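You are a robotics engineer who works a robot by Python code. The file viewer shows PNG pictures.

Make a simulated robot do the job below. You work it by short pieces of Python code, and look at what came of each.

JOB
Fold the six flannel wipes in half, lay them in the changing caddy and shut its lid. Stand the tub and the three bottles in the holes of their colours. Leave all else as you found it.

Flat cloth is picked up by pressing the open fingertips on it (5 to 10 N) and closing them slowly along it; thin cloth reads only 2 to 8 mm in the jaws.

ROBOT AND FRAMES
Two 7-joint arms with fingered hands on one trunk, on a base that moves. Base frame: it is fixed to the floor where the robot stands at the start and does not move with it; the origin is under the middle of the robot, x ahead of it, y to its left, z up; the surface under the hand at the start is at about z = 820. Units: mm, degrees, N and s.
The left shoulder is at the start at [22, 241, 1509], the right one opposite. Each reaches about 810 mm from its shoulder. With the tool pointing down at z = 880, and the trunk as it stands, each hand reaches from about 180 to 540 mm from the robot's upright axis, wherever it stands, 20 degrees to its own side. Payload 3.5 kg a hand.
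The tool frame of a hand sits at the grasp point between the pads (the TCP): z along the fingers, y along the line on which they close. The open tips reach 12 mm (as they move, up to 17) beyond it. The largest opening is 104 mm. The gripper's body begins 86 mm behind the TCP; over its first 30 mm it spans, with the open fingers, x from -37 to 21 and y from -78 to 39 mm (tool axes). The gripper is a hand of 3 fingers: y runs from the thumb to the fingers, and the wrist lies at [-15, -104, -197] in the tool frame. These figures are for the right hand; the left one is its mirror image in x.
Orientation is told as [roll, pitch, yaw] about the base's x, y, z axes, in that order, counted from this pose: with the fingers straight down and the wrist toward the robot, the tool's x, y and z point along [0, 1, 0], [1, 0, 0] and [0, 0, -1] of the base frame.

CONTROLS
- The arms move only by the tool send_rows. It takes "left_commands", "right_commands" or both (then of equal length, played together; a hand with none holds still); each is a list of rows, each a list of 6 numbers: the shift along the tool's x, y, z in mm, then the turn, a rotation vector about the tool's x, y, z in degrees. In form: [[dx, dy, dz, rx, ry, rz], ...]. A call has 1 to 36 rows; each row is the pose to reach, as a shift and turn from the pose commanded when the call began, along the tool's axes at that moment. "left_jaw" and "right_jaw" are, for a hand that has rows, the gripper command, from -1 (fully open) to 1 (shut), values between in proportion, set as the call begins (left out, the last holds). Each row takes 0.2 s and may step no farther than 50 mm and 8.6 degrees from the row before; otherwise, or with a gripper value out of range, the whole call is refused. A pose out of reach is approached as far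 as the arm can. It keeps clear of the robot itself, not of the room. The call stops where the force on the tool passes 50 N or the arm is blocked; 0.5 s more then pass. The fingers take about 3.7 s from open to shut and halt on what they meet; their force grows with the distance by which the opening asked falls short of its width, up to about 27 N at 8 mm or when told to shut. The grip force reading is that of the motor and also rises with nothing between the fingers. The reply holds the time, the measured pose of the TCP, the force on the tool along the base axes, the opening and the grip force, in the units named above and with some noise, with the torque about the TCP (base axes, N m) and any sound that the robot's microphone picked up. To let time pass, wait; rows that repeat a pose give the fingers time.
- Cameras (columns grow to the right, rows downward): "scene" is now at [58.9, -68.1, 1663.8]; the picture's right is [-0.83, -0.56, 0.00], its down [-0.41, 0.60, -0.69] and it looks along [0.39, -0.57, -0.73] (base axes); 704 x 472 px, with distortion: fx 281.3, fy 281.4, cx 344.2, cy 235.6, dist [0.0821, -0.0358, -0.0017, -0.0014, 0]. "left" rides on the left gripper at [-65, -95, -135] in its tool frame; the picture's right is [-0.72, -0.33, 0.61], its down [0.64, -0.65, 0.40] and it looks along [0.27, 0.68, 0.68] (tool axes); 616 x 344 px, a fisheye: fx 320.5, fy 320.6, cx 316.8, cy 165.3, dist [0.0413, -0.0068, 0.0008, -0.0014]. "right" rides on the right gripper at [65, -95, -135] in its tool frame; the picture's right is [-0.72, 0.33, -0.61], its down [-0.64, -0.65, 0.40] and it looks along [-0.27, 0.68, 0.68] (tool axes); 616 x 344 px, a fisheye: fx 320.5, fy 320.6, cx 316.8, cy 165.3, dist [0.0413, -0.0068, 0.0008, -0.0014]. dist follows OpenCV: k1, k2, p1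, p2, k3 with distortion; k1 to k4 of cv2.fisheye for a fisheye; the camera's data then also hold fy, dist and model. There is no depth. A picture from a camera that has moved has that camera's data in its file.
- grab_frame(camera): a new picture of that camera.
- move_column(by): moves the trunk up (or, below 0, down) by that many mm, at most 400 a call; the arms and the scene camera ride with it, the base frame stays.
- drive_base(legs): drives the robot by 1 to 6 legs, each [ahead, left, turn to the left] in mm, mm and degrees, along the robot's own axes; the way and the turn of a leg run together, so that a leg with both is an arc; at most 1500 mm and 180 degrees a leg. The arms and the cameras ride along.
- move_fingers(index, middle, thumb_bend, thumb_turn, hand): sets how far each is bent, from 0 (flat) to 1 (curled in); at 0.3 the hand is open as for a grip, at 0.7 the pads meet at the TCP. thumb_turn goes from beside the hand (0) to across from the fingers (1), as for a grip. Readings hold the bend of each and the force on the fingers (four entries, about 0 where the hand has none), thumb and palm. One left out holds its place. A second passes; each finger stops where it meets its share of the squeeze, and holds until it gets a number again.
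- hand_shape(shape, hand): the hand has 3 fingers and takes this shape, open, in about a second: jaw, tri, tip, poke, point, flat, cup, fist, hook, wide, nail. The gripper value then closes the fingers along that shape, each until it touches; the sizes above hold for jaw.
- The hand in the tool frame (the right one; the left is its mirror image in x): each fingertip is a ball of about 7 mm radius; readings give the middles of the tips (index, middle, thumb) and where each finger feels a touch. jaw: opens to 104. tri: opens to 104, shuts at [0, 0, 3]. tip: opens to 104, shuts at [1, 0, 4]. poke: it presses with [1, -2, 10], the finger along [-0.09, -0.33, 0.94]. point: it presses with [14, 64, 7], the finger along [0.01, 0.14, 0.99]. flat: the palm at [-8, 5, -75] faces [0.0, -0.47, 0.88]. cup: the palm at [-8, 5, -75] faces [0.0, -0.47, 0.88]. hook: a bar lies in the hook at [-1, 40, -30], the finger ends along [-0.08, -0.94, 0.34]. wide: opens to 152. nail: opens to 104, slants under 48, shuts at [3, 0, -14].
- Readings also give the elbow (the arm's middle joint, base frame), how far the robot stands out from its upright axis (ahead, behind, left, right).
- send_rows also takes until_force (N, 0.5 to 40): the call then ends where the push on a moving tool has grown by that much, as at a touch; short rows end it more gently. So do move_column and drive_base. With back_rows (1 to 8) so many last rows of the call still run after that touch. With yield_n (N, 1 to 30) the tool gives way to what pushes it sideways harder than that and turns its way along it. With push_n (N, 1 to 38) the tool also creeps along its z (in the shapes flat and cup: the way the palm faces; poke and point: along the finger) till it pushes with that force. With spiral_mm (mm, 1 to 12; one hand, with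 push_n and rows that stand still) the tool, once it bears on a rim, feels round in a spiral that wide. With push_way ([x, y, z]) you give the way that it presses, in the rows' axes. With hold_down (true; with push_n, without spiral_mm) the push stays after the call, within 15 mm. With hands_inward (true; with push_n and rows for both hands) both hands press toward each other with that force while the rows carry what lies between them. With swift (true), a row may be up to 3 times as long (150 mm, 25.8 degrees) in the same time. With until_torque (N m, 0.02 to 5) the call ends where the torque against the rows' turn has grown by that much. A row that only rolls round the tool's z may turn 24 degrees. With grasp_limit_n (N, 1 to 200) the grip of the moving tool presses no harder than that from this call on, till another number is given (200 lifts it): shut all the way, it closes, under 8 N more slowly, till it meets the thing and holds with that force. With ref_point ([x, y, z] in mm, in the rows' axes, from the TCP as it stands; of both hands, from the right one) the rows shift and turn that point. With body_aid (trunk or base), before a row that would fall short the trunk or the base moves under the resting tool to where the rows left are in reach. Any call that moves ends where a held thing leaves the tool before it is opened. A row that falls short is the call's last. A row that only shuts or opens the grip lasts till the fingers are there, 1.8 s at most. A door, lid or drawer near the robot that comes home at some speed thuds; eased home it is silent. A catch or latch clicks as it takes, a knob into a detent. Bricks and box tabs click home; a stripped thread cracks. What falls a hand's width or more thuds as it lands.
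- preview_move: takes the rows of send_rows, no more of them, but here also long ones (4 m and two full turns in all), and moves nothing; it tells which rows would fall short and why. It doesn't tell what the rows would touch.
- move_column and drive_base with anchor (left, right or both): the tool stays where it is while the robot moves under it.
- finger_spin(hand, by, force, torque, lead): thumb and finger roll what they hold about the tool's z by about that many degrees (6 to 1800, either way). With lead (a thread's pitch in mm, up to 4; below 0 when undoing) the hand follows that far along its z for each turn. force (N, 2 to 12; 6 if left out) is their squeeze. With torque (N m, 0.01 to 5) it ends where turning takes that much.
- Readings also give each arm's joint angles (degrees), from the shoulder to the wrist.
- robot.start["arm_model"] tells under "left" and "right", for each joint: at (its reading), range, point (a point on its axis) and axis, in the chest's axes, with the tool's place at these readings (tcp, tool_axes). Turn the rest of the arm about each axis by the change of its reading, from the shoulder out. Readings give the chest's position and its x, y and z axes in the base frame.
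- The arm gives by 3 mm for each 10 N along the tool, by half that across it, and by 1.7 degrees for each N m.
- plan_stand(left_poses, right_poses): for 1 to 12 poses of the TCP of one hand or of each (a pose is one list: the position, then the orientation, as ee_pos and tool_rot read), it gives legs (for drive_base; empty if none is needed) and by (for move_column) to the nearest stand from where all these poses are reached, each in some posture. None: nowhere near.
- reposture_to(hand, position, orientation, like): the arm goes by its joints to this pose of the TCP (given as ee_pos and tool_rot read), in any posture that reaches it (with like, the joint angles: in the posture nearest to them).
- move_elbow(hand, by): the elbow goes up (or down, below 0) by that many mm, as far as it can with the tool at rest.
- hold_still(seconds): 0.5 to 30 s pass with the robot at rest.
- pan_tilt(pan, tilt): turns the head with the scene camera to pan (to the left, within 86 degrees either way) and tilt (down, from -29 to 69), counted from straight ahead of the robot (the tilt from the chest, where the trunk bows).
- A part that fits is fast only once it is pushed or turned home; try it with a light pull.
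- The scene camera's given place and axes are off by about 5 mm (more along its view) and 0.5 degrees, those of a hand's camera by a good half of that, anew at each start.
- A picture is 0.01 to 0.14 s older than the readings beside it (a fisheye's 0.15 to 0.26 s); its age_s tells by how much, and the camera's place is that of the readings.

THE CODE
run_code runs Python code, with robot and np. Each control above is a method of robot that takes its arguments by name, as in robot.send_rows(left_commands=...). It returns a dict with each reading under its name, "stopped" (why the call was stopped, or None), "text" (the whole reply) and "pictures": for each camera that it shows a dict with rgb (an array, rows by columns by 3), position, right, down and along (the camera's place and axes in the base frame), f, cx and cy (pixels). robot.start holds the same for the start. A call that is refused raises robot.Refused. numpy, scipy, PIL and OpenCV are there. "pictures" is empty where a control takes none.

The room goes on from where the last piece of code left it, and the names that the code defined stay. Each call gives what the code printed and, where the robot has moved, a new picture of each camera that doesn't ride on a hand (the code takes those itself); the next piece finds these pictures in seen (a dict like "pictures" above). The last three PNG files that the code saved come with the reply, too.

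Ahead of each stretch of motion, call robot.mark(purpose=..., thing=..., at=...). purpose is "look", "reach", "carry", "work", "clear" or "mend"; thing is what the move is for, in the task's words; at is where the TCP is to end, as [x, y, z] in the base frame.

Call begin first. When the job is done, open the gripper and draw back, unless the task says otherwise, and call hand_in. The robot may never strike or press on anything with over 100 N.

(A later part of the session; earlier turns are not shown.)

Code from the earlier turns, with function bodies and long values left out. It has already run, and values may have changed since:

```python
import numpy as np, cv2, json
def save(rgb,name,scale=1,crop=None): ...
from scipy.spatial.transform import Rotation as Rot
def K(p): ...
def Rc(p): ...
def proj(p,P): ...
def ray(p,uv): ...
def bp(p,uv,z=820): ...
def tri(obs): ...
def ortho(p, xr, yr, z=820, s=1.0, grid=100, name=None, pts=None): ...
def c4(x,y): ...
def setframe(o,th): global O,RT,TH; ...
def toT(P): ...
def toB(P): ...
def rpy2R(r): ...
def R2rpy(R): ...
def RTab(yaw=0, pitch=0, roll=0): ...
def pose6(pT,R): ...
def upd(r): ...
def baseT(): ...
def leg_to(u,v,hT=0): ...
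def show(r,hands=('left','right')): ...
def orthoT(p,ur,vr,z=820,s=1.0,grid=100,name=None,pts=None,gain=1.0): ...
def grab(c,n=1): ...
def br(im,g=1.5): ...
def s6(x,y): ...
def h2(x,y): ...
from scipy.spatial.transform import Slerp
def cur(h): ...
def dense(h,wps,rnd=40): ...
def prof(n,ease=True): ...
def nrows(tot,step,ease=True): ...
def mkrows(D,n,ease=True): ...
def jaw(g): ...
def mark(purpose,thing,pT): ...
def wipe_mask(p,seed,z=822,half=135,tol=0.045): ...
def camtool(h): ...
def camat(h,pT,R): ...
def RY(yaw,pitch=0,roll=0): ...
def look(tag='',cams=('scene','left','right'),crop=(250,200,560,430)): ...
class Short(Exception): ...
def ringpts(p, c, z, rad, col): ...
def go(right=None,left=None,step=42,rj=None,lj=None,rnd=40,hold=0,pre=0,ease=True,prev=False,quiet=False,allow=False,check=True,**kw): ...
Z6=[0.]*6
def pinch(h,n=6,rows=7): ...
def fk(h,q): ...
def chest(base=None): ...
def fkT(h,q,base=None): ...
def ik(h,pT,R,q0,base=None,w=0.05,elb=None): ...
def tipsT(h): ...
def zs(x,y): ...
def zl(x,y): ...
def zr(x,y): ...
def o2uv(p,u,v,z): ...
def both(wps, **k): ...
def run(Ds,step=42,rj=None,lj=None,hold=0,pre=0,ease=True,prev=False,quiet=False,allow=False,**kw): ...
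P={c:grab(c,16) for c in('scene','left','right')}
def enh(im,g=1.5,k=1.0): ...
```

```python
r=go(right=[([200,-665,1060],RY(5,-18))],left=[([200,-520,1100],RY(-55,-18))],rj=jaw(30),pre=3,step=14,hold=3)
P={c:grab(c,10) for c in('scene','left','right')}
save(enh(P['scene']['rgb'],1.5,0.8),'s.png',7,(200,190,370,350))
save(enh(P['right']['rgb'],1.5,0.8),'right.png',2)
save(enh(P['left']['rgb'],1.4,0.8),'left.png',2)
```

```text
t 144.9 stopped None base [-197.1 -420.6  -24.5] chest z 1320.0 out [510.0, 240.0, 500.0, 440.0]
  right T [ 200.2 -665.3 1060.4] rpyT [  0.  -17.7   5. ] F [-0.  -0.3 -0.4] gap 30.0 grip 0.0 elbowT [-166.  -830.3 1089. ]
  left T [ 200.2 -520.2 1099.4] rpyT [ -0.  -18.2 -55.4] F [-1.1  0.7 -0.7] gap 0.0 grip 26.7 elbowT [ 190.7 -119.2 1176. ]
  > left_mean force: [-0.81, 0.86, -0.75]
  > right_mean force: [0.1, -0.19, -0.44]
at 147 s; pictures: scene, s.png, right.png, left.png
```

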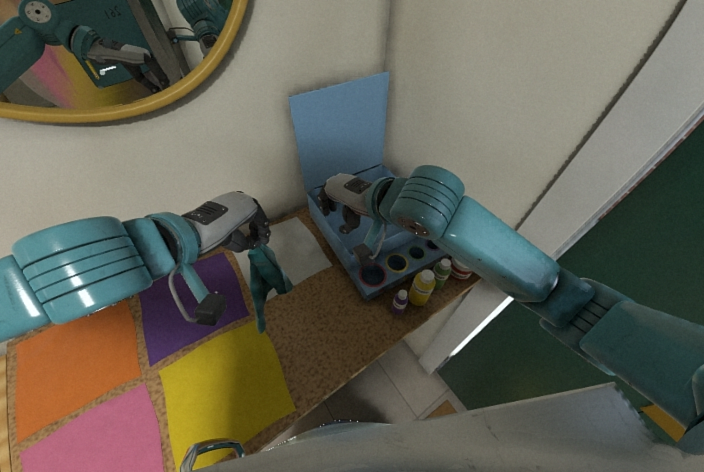

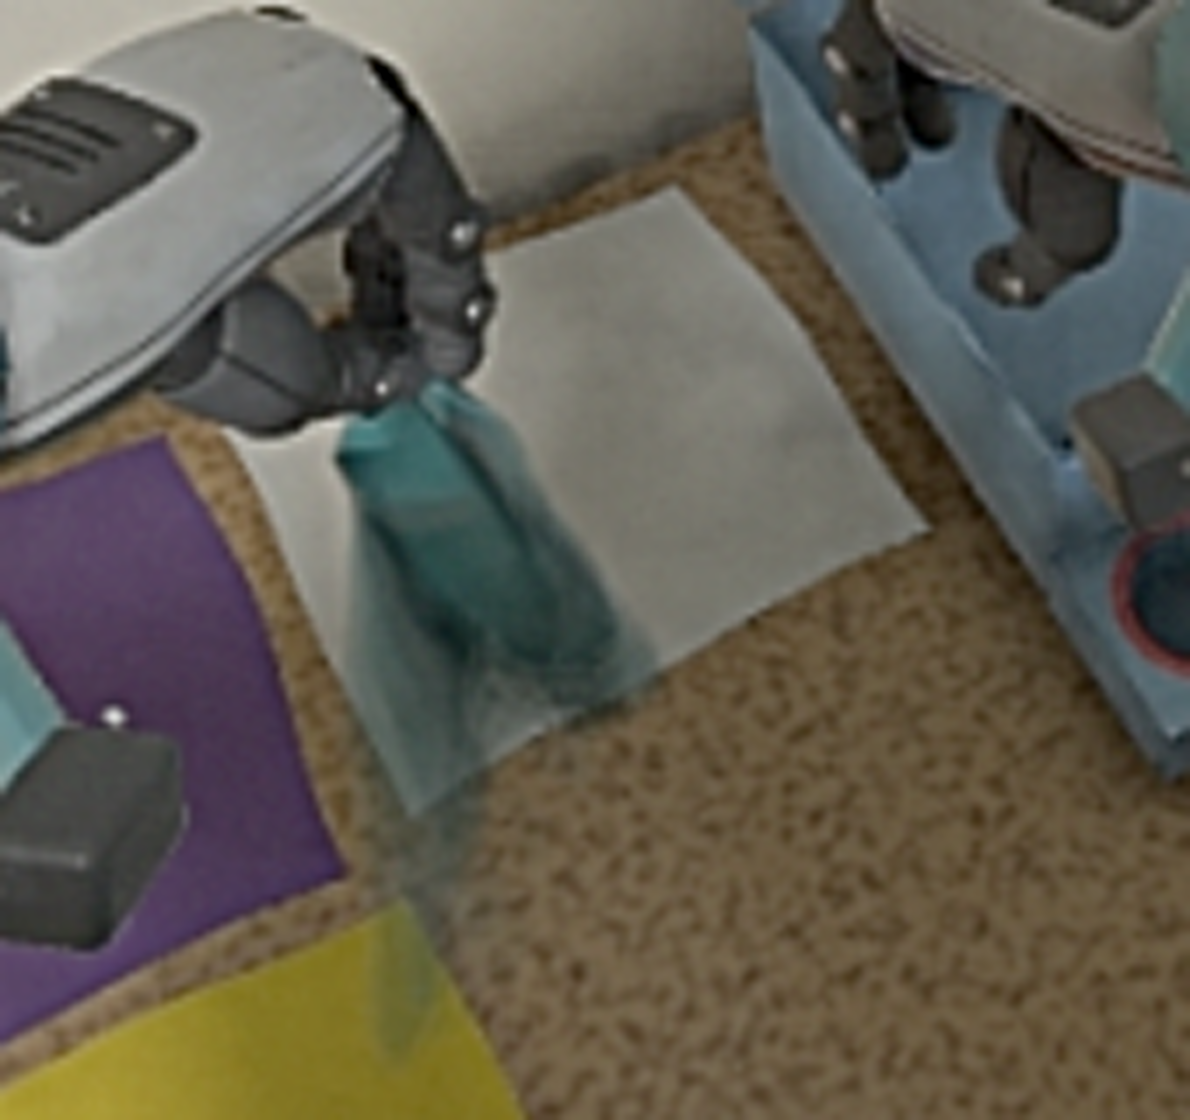

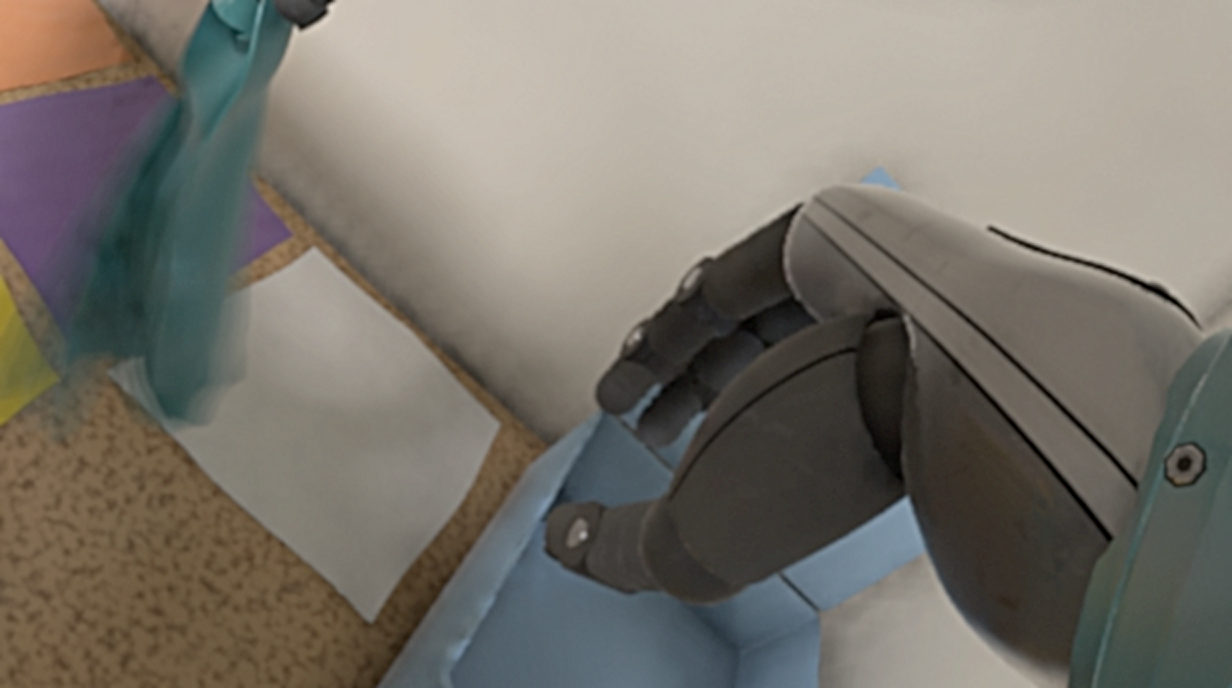

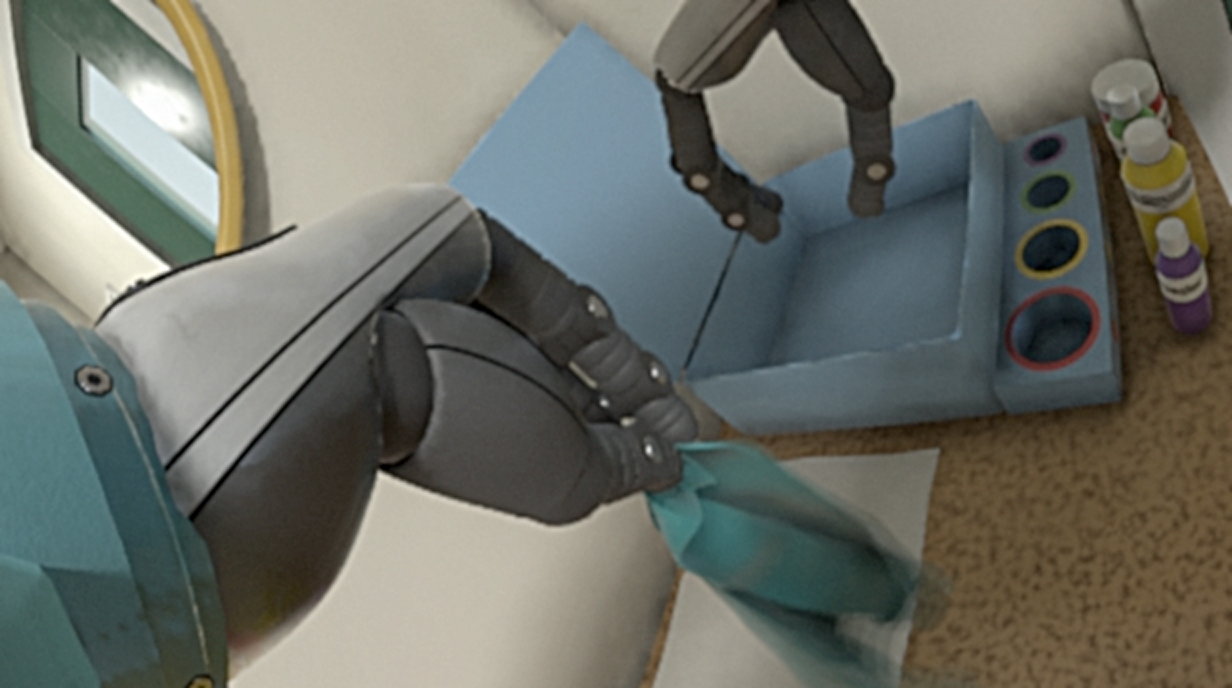

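```python
upd(robot.hold_still(seconds=2.5))
P={c:grab(c,2) for c in('scene','left','right')}
save(enh(P['scene']['rgb'],1.7,0.4),'s.png',9,(215,230,325,350))
save(enh(P['right']['rgb'],1.6,0.4),'right.png',4.5,(0,0,200,240))
save(enh(P['left']['rgb'],1.5,0.4),'left.png',6,(305,200,505,344))
```

```text
at 153 s; pictures: scene, s.png, right.png, left.png
```

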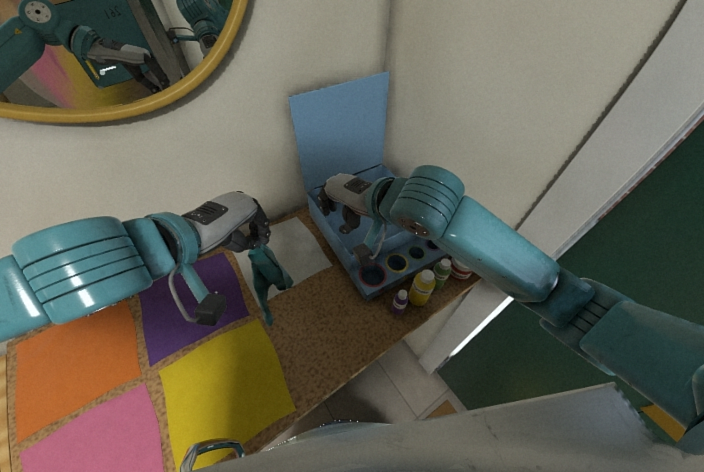

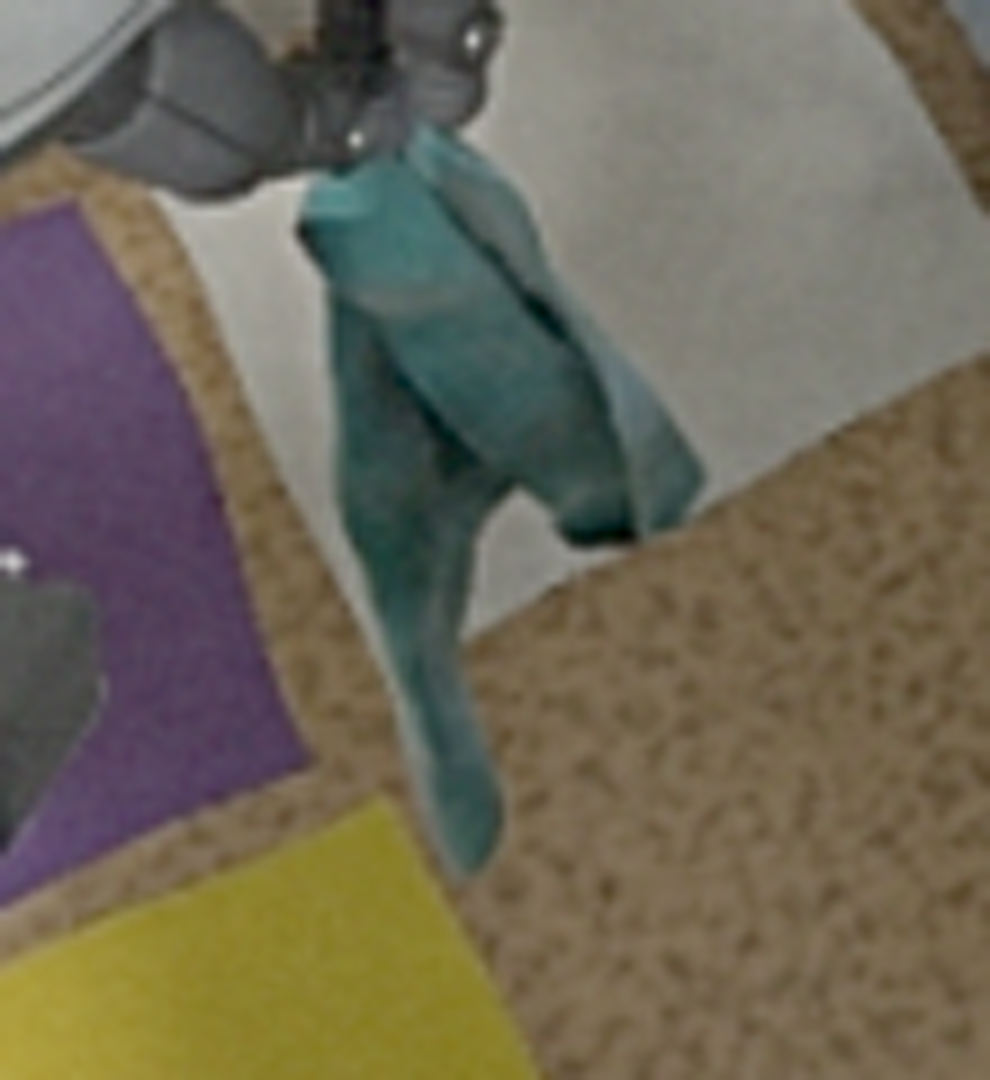

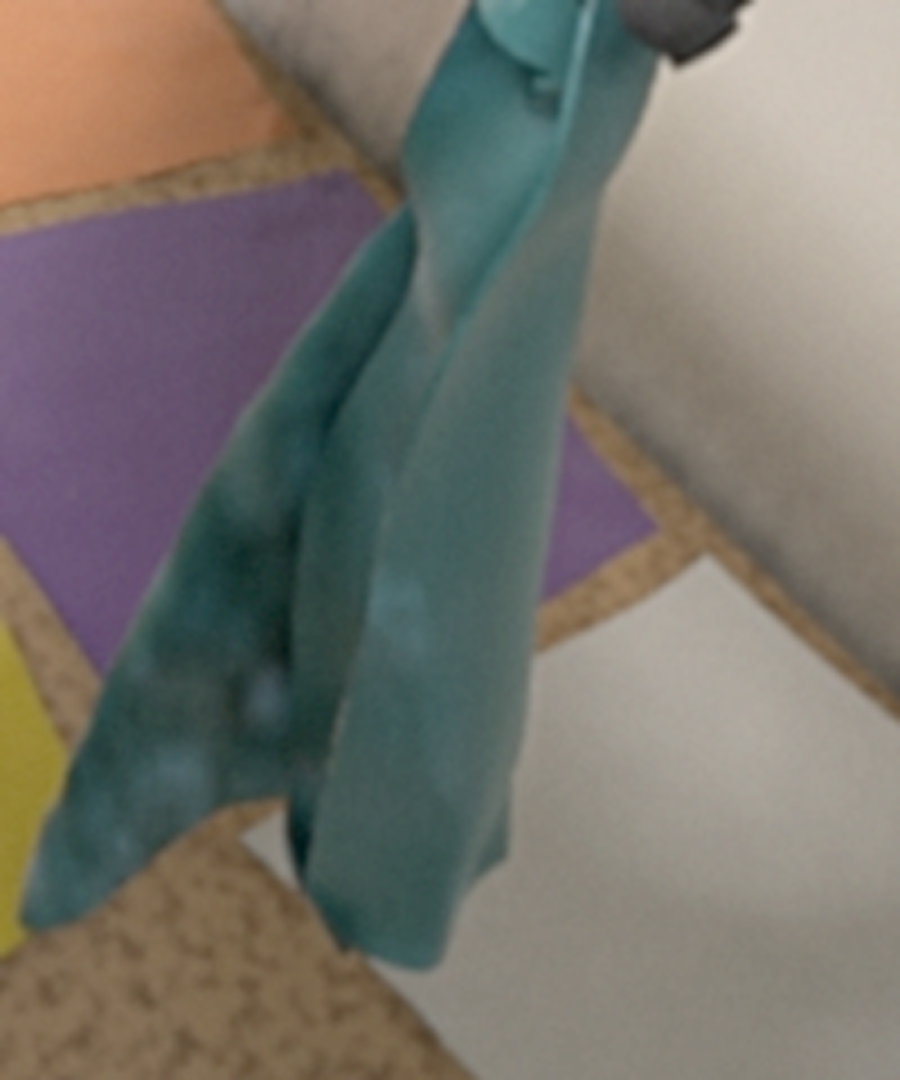

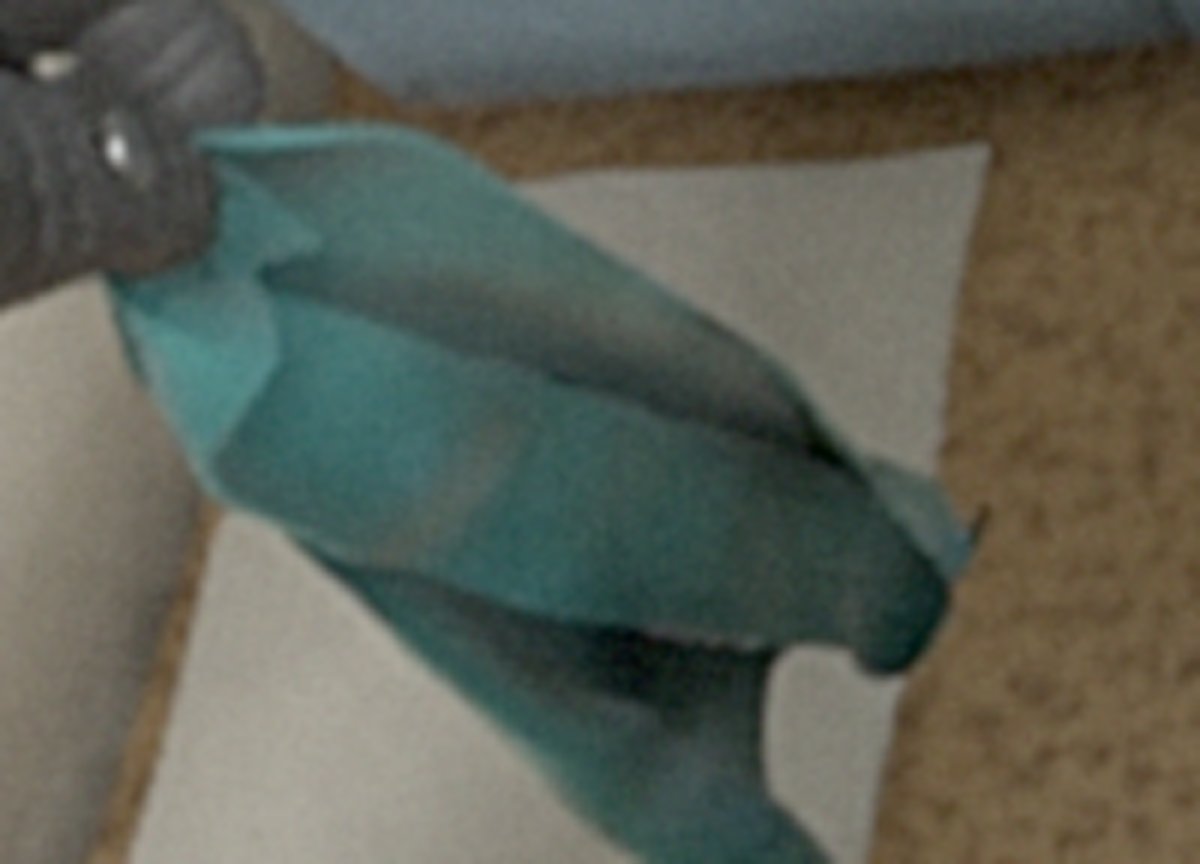

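```python
zs=lambda x,y:(215+(x+.5)/9-.5,230+(y+.5)/9-.5)
zr=lambda x,y:((x+.5)/4.5-.5,(y+.5)/4.5-.5)
zl=lambda x,y:(305+(x+.5)/6-.5,200+(y+.5)/6-.5)
for n,ob in [('D',[('scene',zs(468,878)),('right',zr(28,922))]),('junction',[('scene',zs(640,540)),('right',zr(345,945)),('left',zl(945,600))]),('tip',[('scene',zs(705,478)),('right',zr(505,855)),('left',zl(975,545))]),
  ('near flare',[('scene',zs(298,228)),('left',zl(210,478))]),('near flare2',[('scene',zs(340,290)),('right',zr(405,150))]),('far flare',[('scene',zs(520,200)),('left',zl(410,135))]),('curl',[('scene',zs(565,535)),('left',zl(870,670))]),('notch',[('scene',zs(518,488)),('left',zl(775,655))])]:
    X,e=tri([(P[c],uv) for c,uv in ob]);print(n,toT(X),e)
print([toT(P[c]['position']) for c in P])
```

```text
D [ 185.7 -465.8  838.1] [4.4, 4.4]
junction [ 202.7 -537.9  914.4] [5.8, 4.8, 2.9]
tip [ 202.7 -549.8  938. ] [2.8, 16.0, 14.1]
near flare [ 205.1 -496.5 1077.9] [3.2, 3.2]
near flare2 [ 206.3 -495.4 1051.8] [4.2, 4.2]
far flare [ 186.9 -530.6 1081.4] [1.8, 1.8]
curl [ 191.9 -516.1  960.3] [0.3, 0.3]
notch [ 193.4 -511.   984.3] [0.5, 0.5]
[array([ -97.9, -478. , 1466. ]), array([  72. , -447.4, 1197.6]), array([  63.6, -611.6, 1160. ])]
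at 153 s; pictures: none, as the robot has not moved
```

```python
mark('mend','teal flannel wipe',[222,-642,846])
r=robot.drive_base(legs=[leg_to(-345,-415,-24.5)]);show(r)
r=go(left=[([22,-512,1100],RY(-86,-8))],step=22,hold=2)
r=go(left=[([45,-527,1062],RY(-86,-8)),([135,-585,950],RY(-86,-4)),([222,-642,846],RY(-86,0))],step=26,rnd=15)
P={c:grab(c,4) for c in('scene','left','right')}
orthoT(P['scene'],(-20,280),(-720,-400),828,3.3,grid=50,gain=1.6,name='s.png')
save(enh(P['right']['rgb'],1.5,0.4),'right.png',2)
save(enh(P['left']['rgb'],1.5,0.4),'left.png',2)
```

```text
t 154.9 stopped None base [-338.9 -412.9  -24.5] chest z 1320.0 out [510.0, 240.0, 500.0, 440.0]
  left T [  54.8 -512.7 1099.1] rpyT [ -0.  -17.8 -55.3] F [-0.8  0.2 -1. ] gap 0.0 grip 27.5 elbowT [  44. -113. 1177.]
  right T [  55.2 -658.7 1059.6] rpyT [  0.  -17.9   5.1] F [ 0.3 -0.1 -0.8] gap 30.0 grip 0.0 elbowT [-312.6 -824.2 1089. ]
t 157.6 stopped None base [-339.2 -412.9  -24.5] chest z 1320.0 out [510.0, 240.0, 510.0, 440.0]
  left T [  21.3 -512.2 1100.5] rpyT [  0.   -8.1 -86. ] F [-0.6  0.2 -0.2] gap 0.0 grip 26.4 elbowT [  62.1 -110.4 1218. ]
  > left_mean force: [-0.59, 0.3, -0.22]
  > right_mean force: [-0.09, -0.3, -0.71]
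left hand would fall short: row 15, 16 (row 15: the arm is stretched; short by 18.0 mm and 0.0 degrees; the last pose is in reach with the trunk moved by -150.0 mm; with body_aid the robot looks for a place from which the rows are in reach)
left fingertips at the last pose, as now bent (base frame): [[424.0, -936.0, 843.0], [442.0, -942.0, 842.0], [435.0, -933.0, 844.0]]
Traceback (most recent call last):
  File "code53", line 5, in <module>
    r=go(left=[([45,-527,1062],RY(-86,-8)),([135,-585,950],RY(-86,-4)),([222,-642,846],RY(-86,0))],step=26,rnd=15)
  File "code16", line 10, in go
    if not ok: print(r['text']); raise Short('preview short; nothing moved')
                                 ^^^^^^^^^^^^^^^^^^^^^^^^^^^^^^^^^^^^^^^^^^^
Short: preview short; nothing moved
at 158 s; pictures: scene
```

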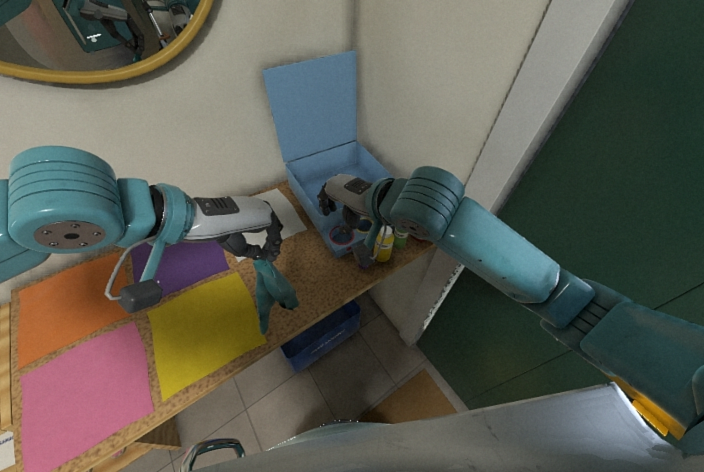

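```python
r=go(left=[([45,-527,1062],RY(-86,-8)),([135,-585,950],RY(-80,-14)),([218,-638,848],RY(-68,-20))],step=26,rnd=15)
P={c:grab(c,4) for c in('scene','left','right')}
orthoT(P['scene'],(-20,280),(-720,-400),828,3.3,grid=50,gain=1.6,name='s.png')
save(enh(P['right']['rgb'],1.5,0.4),'right.png',2)
save(enh(P['left']['rgb'],1.5,0.4),'left.png',2)
```

```text
t 164.8 stopped None base [-339.2 -412.9  -24.5] chest z 1320.9 out [640.0, 240.0, 340.0, 440.0]
  left T [ 218.  -637.2  847.9] rpyT [  0.3 -20.  -67.9] F [-1.2  0.5 -0.8] gap 0.0 grip 26.9 elbowT [  13.4 -282.  1122. ]
at 165 s; pictures: scene, s.png, right.png, left.png
```

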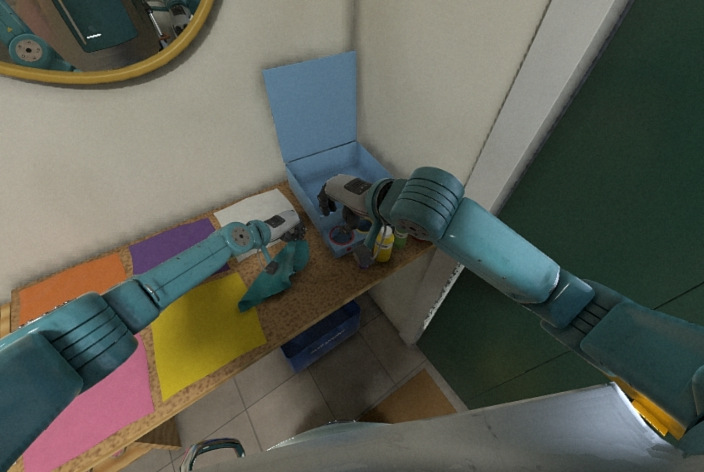

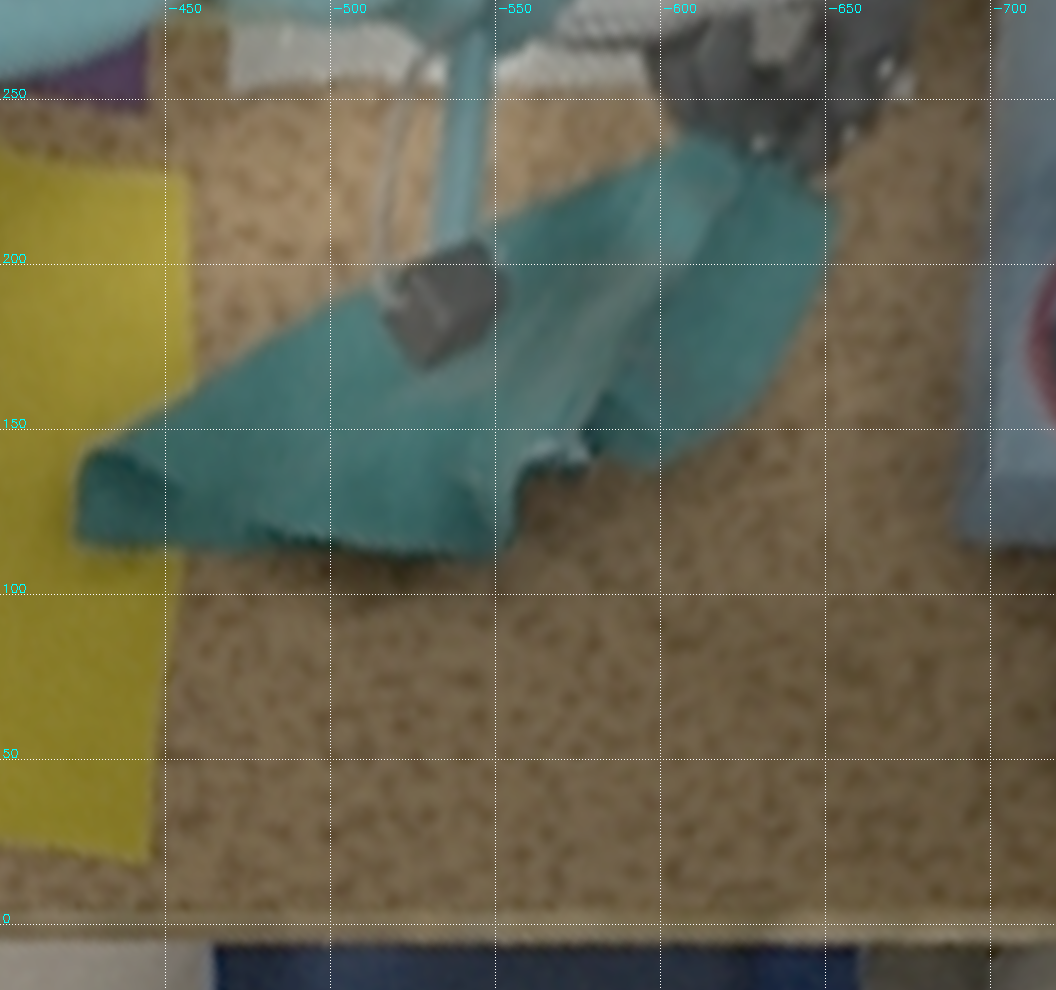

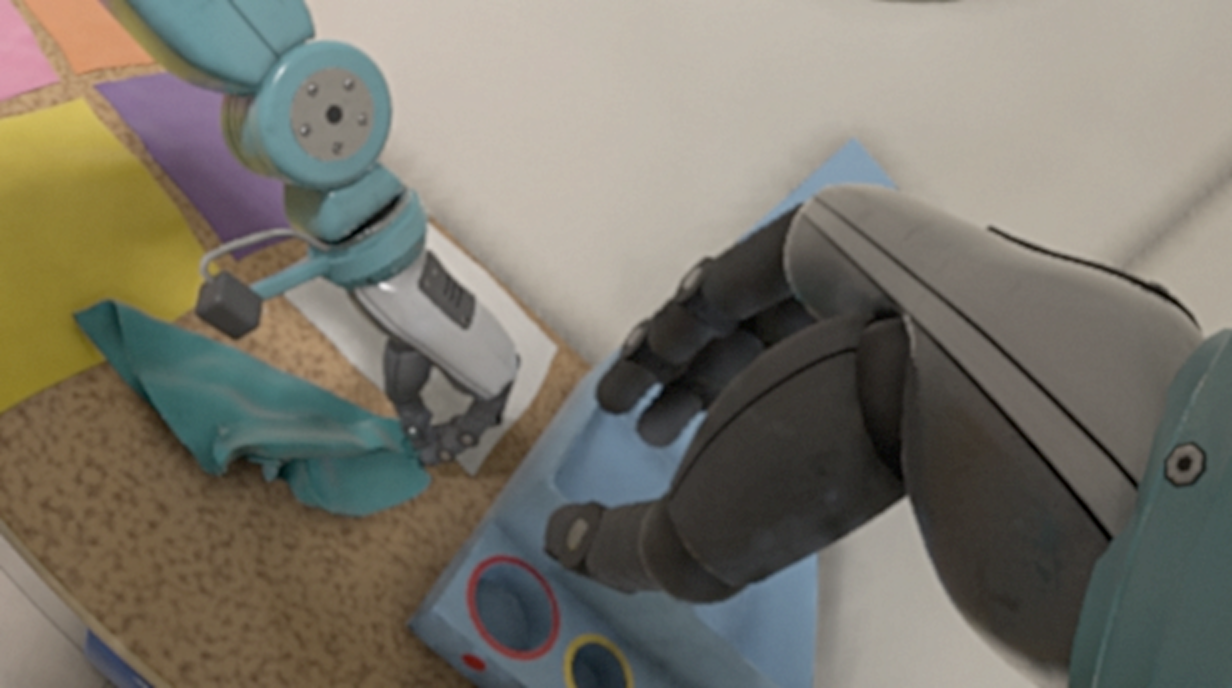

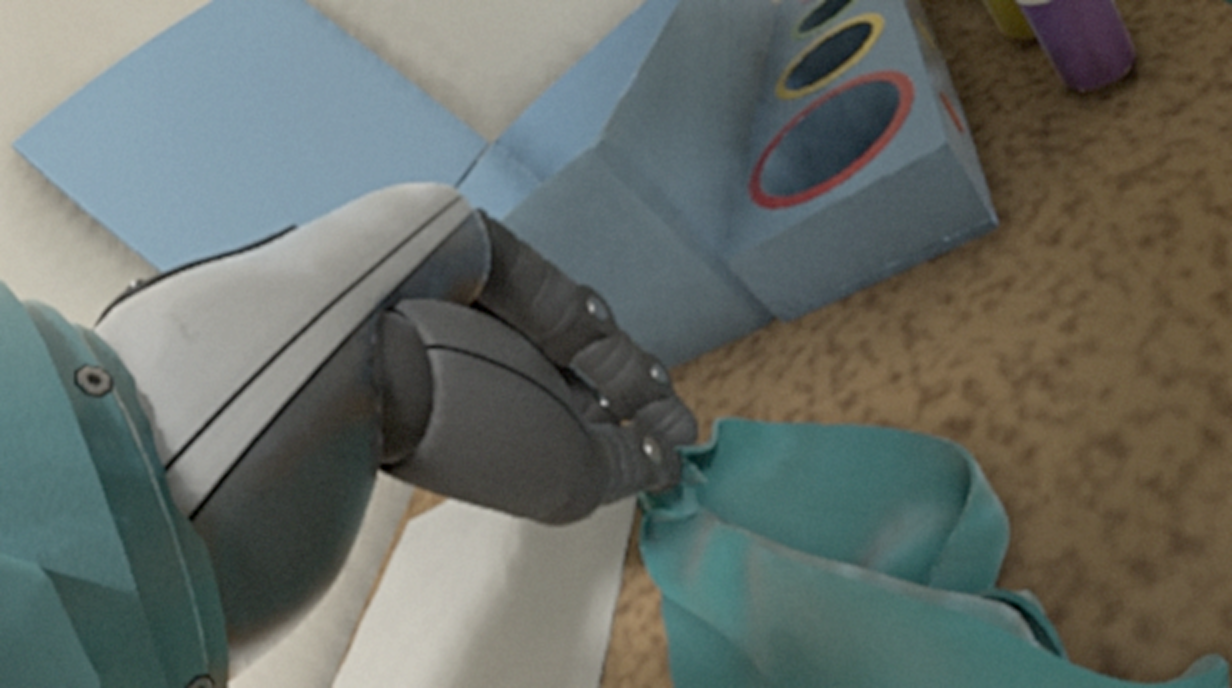

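```python
P={c:grab(c,16) for c in('scene','left','right')}
save(enh(P['scene']['rgb'],1.7,1.0),'s.png',13,(230,228,320,320))
save(enh(P['right']['rgb'],1.6,1.0),'right.png',6.5,(25,135,235,275))
save(enh(P['left']['rgb'],1.4,1.0),'left.png',4.4,(305,195,616,344))
```

```text
at 165 s; pictures: s.png, right.png, left.png
```

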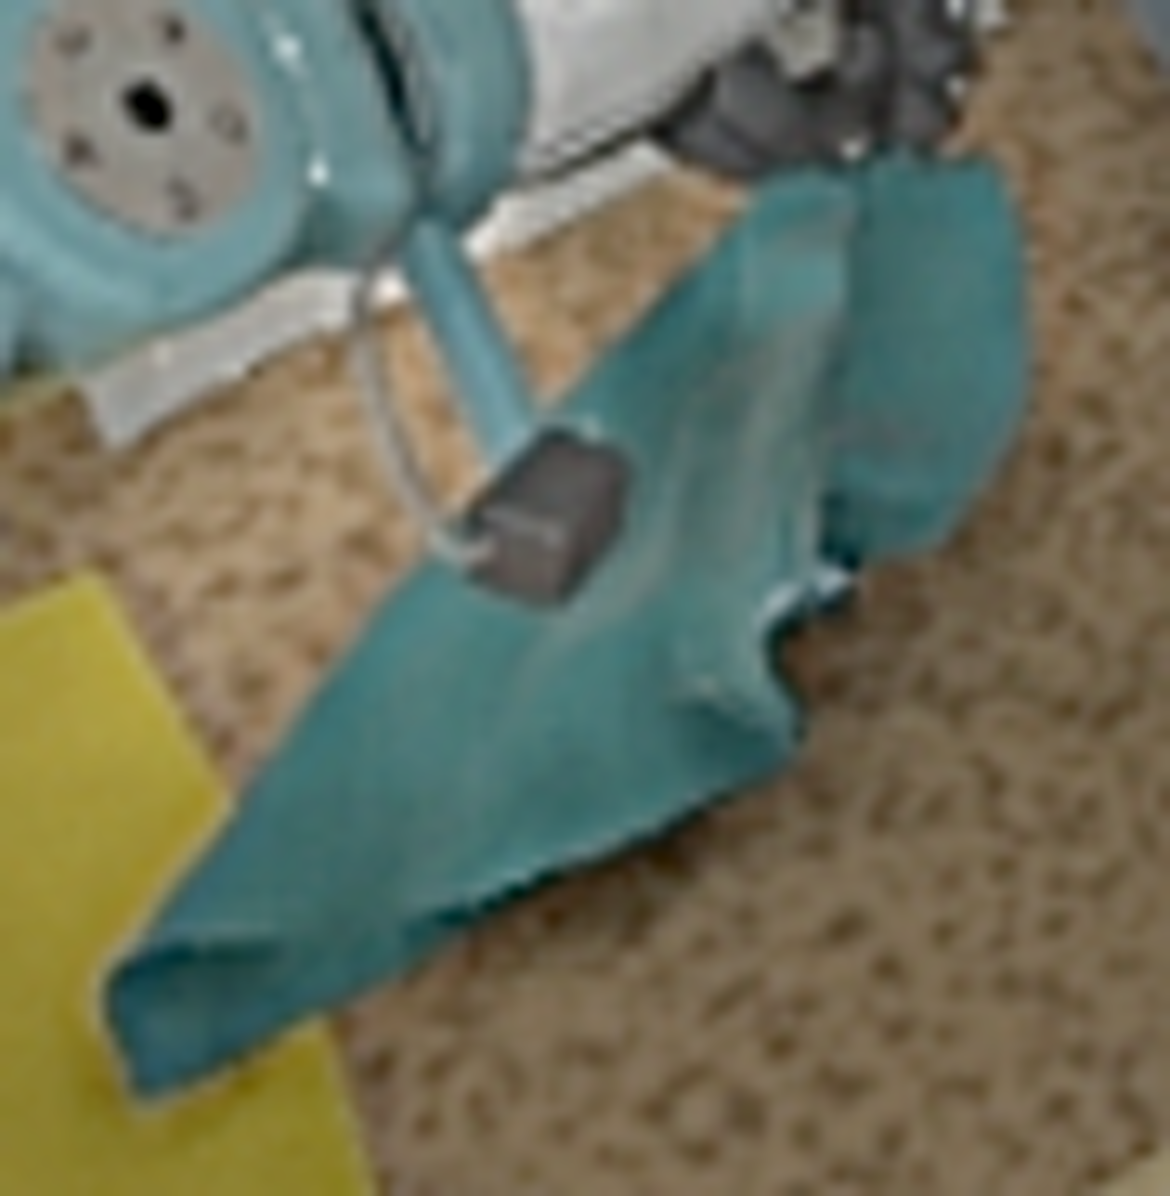

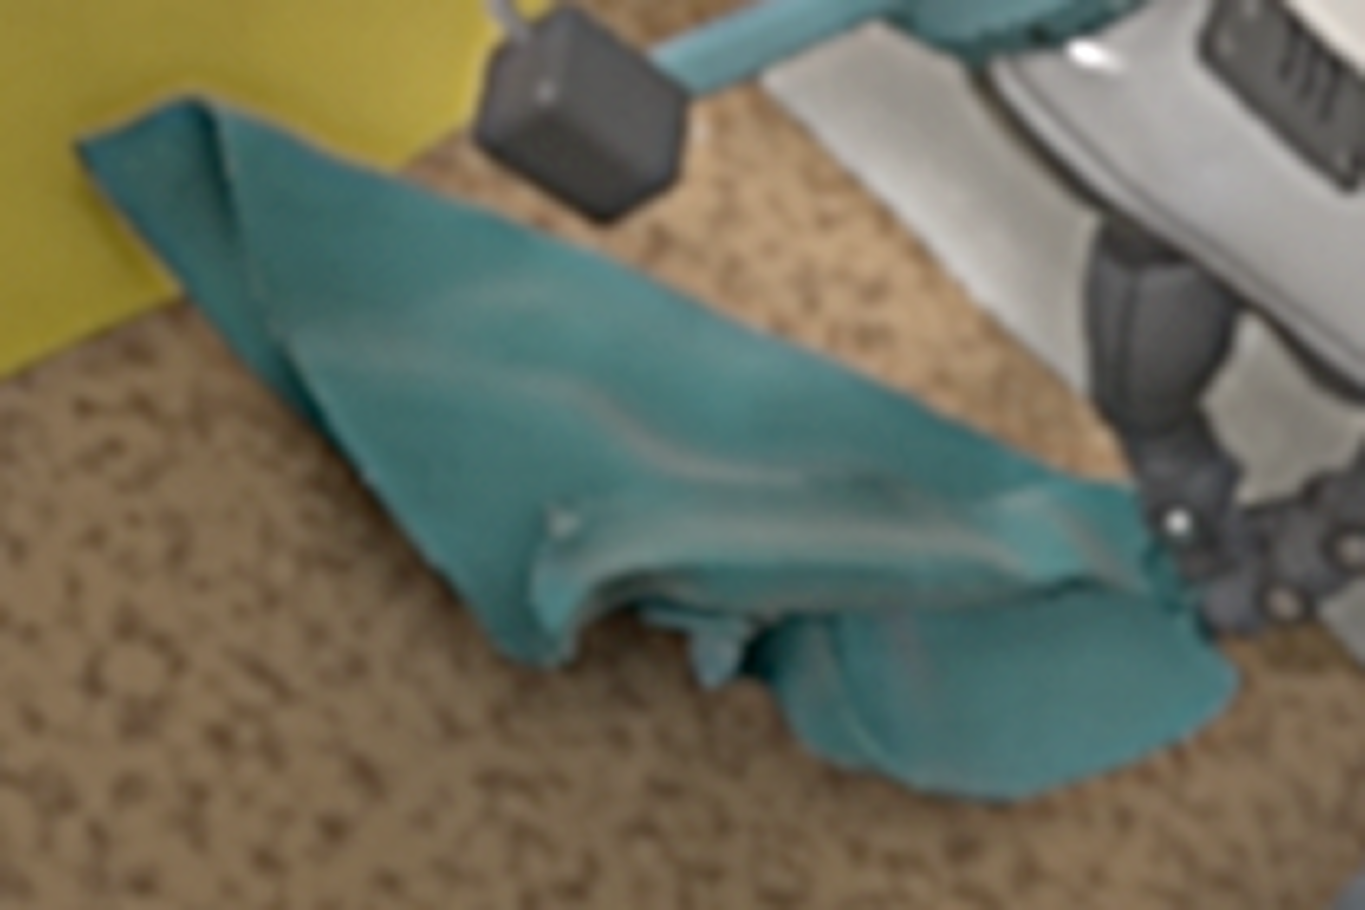

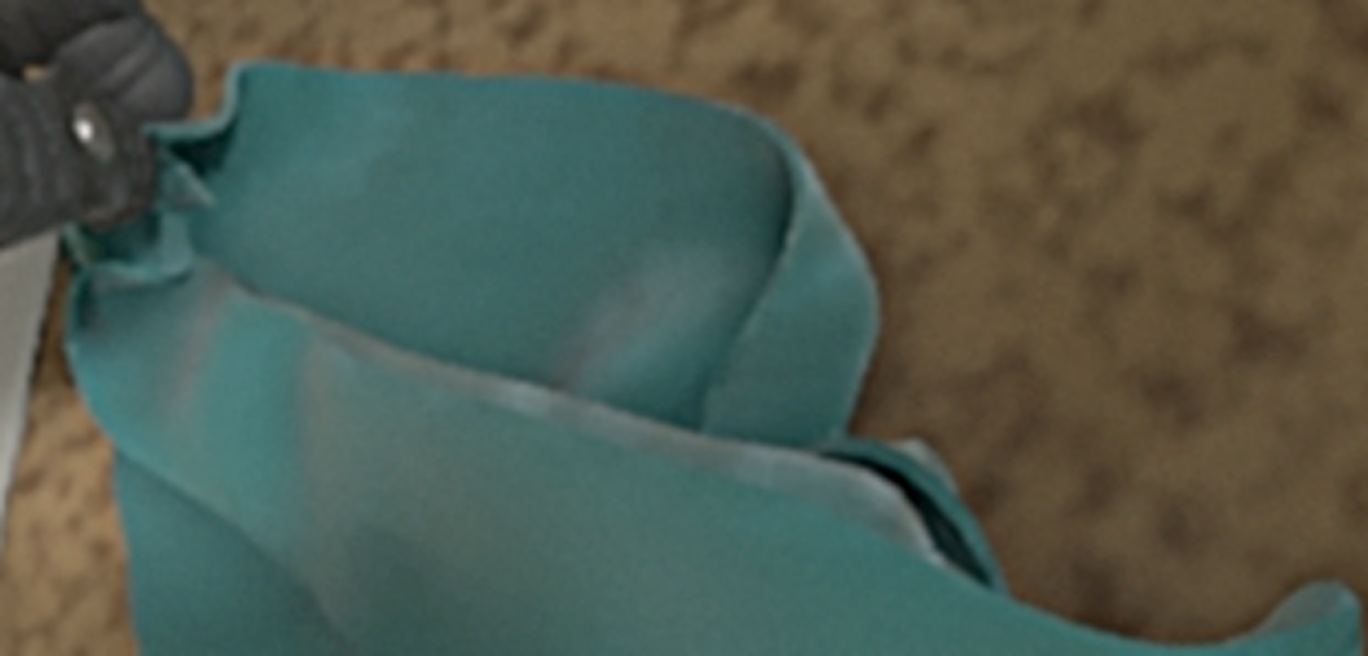

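```python
r=go(right=[([65,-640,930],RY(0,-12)),([80,-625,880],RY(0,-10))],rj=jaw(24),step=36)
P2={c:grab(c,12) for c in('right',)}
save(enh(P2['right']['rgb'],1.7,0.8),'right.png',4,(60,40,400,330))
```

```text
t 166.6 stopped None base [-339.3 -413.   -24.5] chest z 1320.9 out [640.0, 240.0, 340.0, 370.0]
  right T [  79.6 -624.9  879.6] rpyT [  0.3 -10.   -0.2] F [-0.1 -0.3 -0.3] gap 23.2 grip 0.1 elbowT [-314.6 -751.4 1049. ]
at 167 s; pictures: scene, right.png
```

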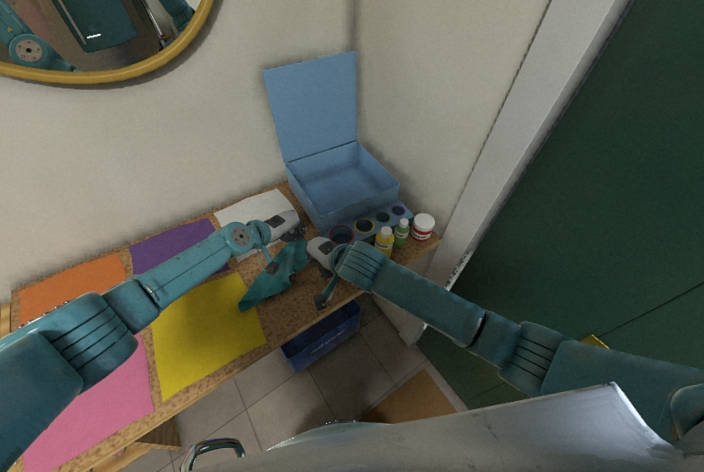

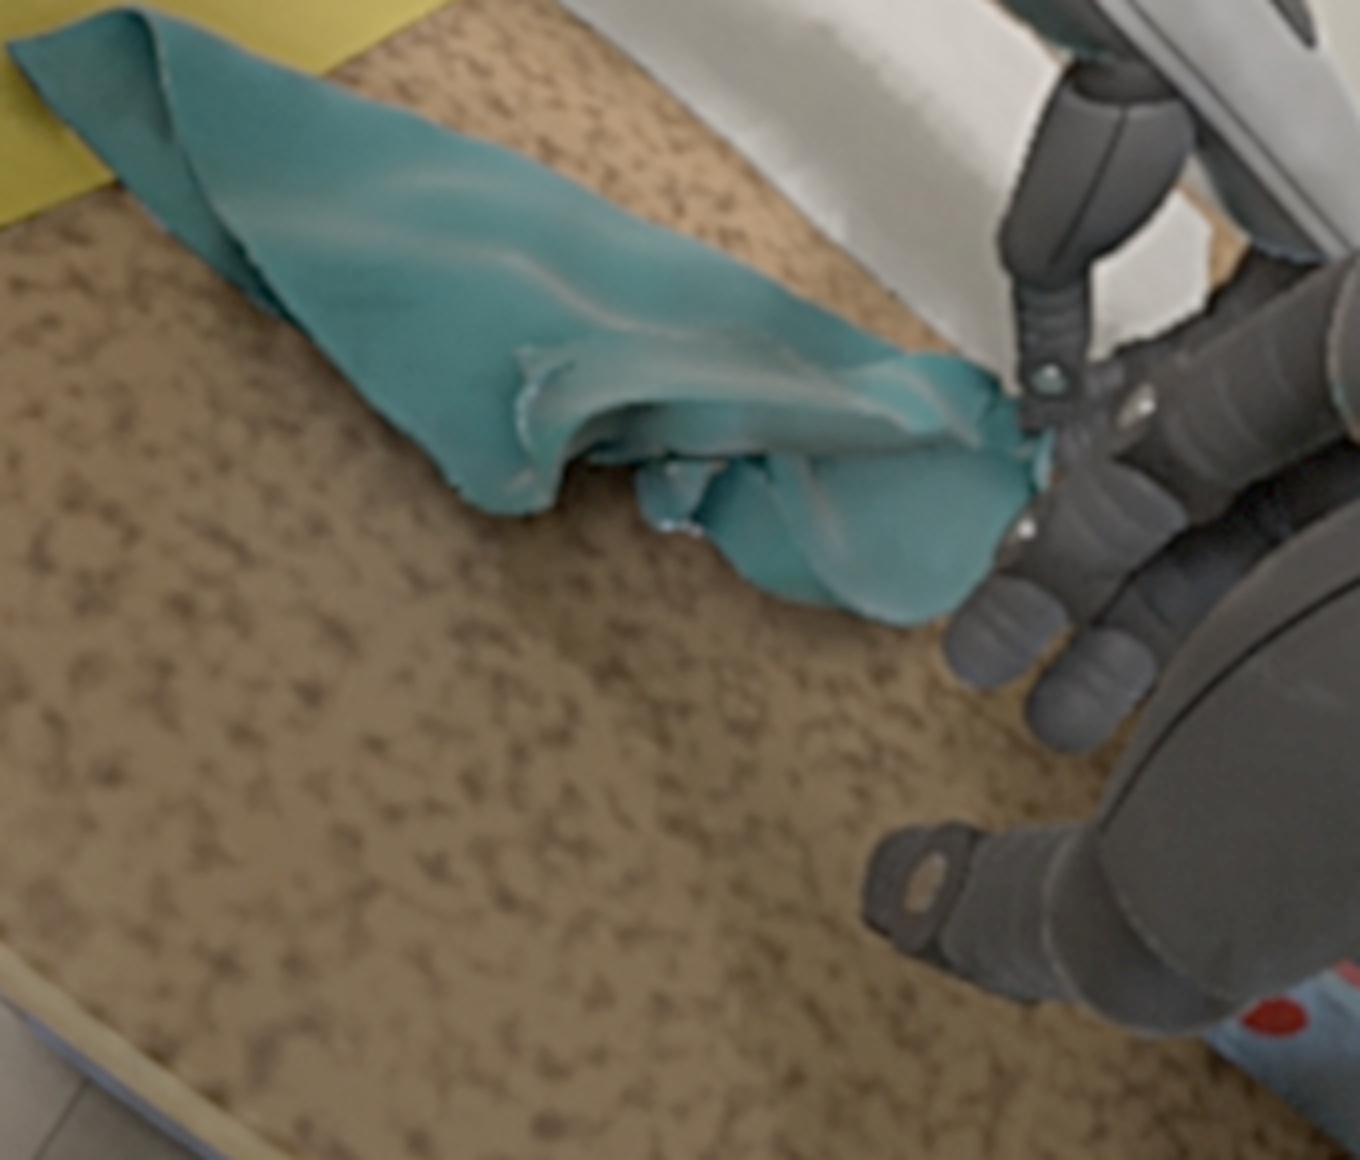

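```python
zs=lambda x,y:(230+(x+.5)/13-.5,228+(y+.5)/13-.5)
zr=lambda x,y:(25+(x+.5)/6.5-.5,135+(y+.5)/6.5-.5)
zl=lambda x,y:(305+(x+.5)/4.4-.5,195+(y+.5)/4.4-.5)
z2=lambda x,y:(60+(x+.5)/4-.5,40+(y+.5)/4-.5)
for n,ob in [('tip',[(P['scene'],zs(705,688)),(P['right'],zr(558,515)),(P2['right'],z2(528,358))]),('C',[(P['scene'],zs(797,745)),(P['right'],zr(545,662)),(P2['right'],z2(525,513)),(P['left'],zl(1345,592))]),
 ('bump',[(P['scene'],zs(850,585)),(P['right'],zr(712,685)),(P2['right'],z2(685,530)),(P['left'],zl(915,445))]),('curl start',[(P['right'],zr(900,778)),(P2['right'],z2(850,605)),(P['left'],zl(790,150))]),
 ('curl end',[(P['right'],zr(825,620)),(P2['right'],z2(770,465)),(P['left'],zl(703,428))]),('D',[(P['scene'],zs(143,1102)),(P['right'],zr(78,148)),(P2['right'],z2(10,48))]),('lobe low',[(P['right'],zr(805,745)),(P2['right'],z2(750,578)),(P['left'],zl(878,300))])]:
    X,e=tri(ob);print(n,toT(X),e)
```

```text
tip [ 124.2 -539.9  838.9] [4.2, 2.2, 2.3]
C [ 103.3 -555.6  835.1] [7.0, 2.0, 3.6, 4.7]
bump [ 131.8 -579.5  827. ] [7.4, 5.3, 3.8, 4.5]
curl start [ 138.3 -614.2  828.6] [1.0, 1.2, 1.9]
curl end [ 147.7 -585.5  835.3] [0.2, 1.6, 1.9]
D [ 115.3 -421.7  817.8] [5.6, 3.2, 2.9]
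lobe low [ 133.3 -597.3  823.2] [0.9, 2.8, 3.3]
at 167 s; pictures: none, as the robot has not moved
```

```python
r=go(left=[([212,-625,885],RY(-68,-15)),([135,-503,885],RY(-70,0)),([132,-503,838],RY(-70,0))],lj=jaw(24),pre=4,step=36,rnd=20)
r=robot.send_rows(left_commands=[Z6]*3,push_n=7,hold_down=True);show(r,['left'])
r=go(right=[([153,-600,872],RY(8,0)),([153,-600,837],RY(8,0))],step=30,rnd=15)
pinch('right',6,6)
r=go(right=[([148,-645,855],RY(8,0))],step=12)
P={c:grab(c,4) for c in('scene','left','right')}
orthoT(P['scene'],(-20,280),(-720,-400),828,3.3,grid=50,gain=1.6,name='s.png')
save(enh(P['right']['rgb'],1.5,0.4),'right.png',2)
save(enh(P['left']['rgb'],1.5,0.4),'left.png',2)
```

```text
t 170.3 stopped None base [-339.2 -412.9  -24.5] chest z 1319.7 out [520.0, 240.0, 460.0, 370.0]
  left T [ 132.  -503.5  838.2] rpyT [ -0.5  -0.2 -70.2] F [-0.8  0.1  0.7] gap 23.2 grip 0.0 elbowT [  32.  -151.4 1139. ]
t 171.2 stopped None base [-339.2 -412.9  -24.5] chest z 1319.8 out [520.0, 240.0, 460.0, 370.0]
  left T [ 132.5 -503.3  833.2] rpyT [ -0.5  -0.4 -70.2] F [-1.5  1.7  6.6] gap 23.5 grip 0.1 elbowT [  30.4 -152.9 1137. ]
  > left_mean force: [-0.88, 0.89, 2.3]
  > right_mean force: [-0.22, -0.06, -0.24]
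t 173.2 stopped None base [-339.2 -412.9  -24.5] chest z 1319.7 out [590.0, 240.0, 460.0, 300.0]
  right T [ 153.5 -600.2  837. ] rpyT [-0.2  0.1  7.9] F [0.4 0.2 0.5] gap 23.2 grip 0.1 elbowT [-208.9 -707.6 1093. ]
pressed at 832.9 4.8
t 177.1 stopped None base [-339.3 -413.   -24.5] chest z 1319.7 out [570.0, 240.0, 460.0, 300.0]
  right T [ 154.4 -599.4  832.3] rpyT [-0.1 -0.1  8.1] F [-2.1  0.6  6.1] gap 0.0 grip 27.1 elbowT [-207.6 -705.1 1094. ]
  > left_mean force: [-0.23, 0.2, 7.16]
  > right_mean force: [-1.14, 1.1, 4.97]
  tips [[2.7, 10.3, 2.9], [-11.0, -6.2, -0.6], [-0.1, 3.6, -0.1]]
t 179.0 stopped None base [-339.2 -412.9  -24.5] chest z 1319.7 out [590.0, 240.0, 460.0, 330.0]
  right T [ 147.1 -645.8  851.7] rpyT [-0.2  0.1  7.9] F [ 0.1 -0.1  0.1] gap 0.0 grip 3.0 elbowT [-221.5 -740.9 1094. ]
at 179 s; pictures: scene, s.png, right.png, left.png
```

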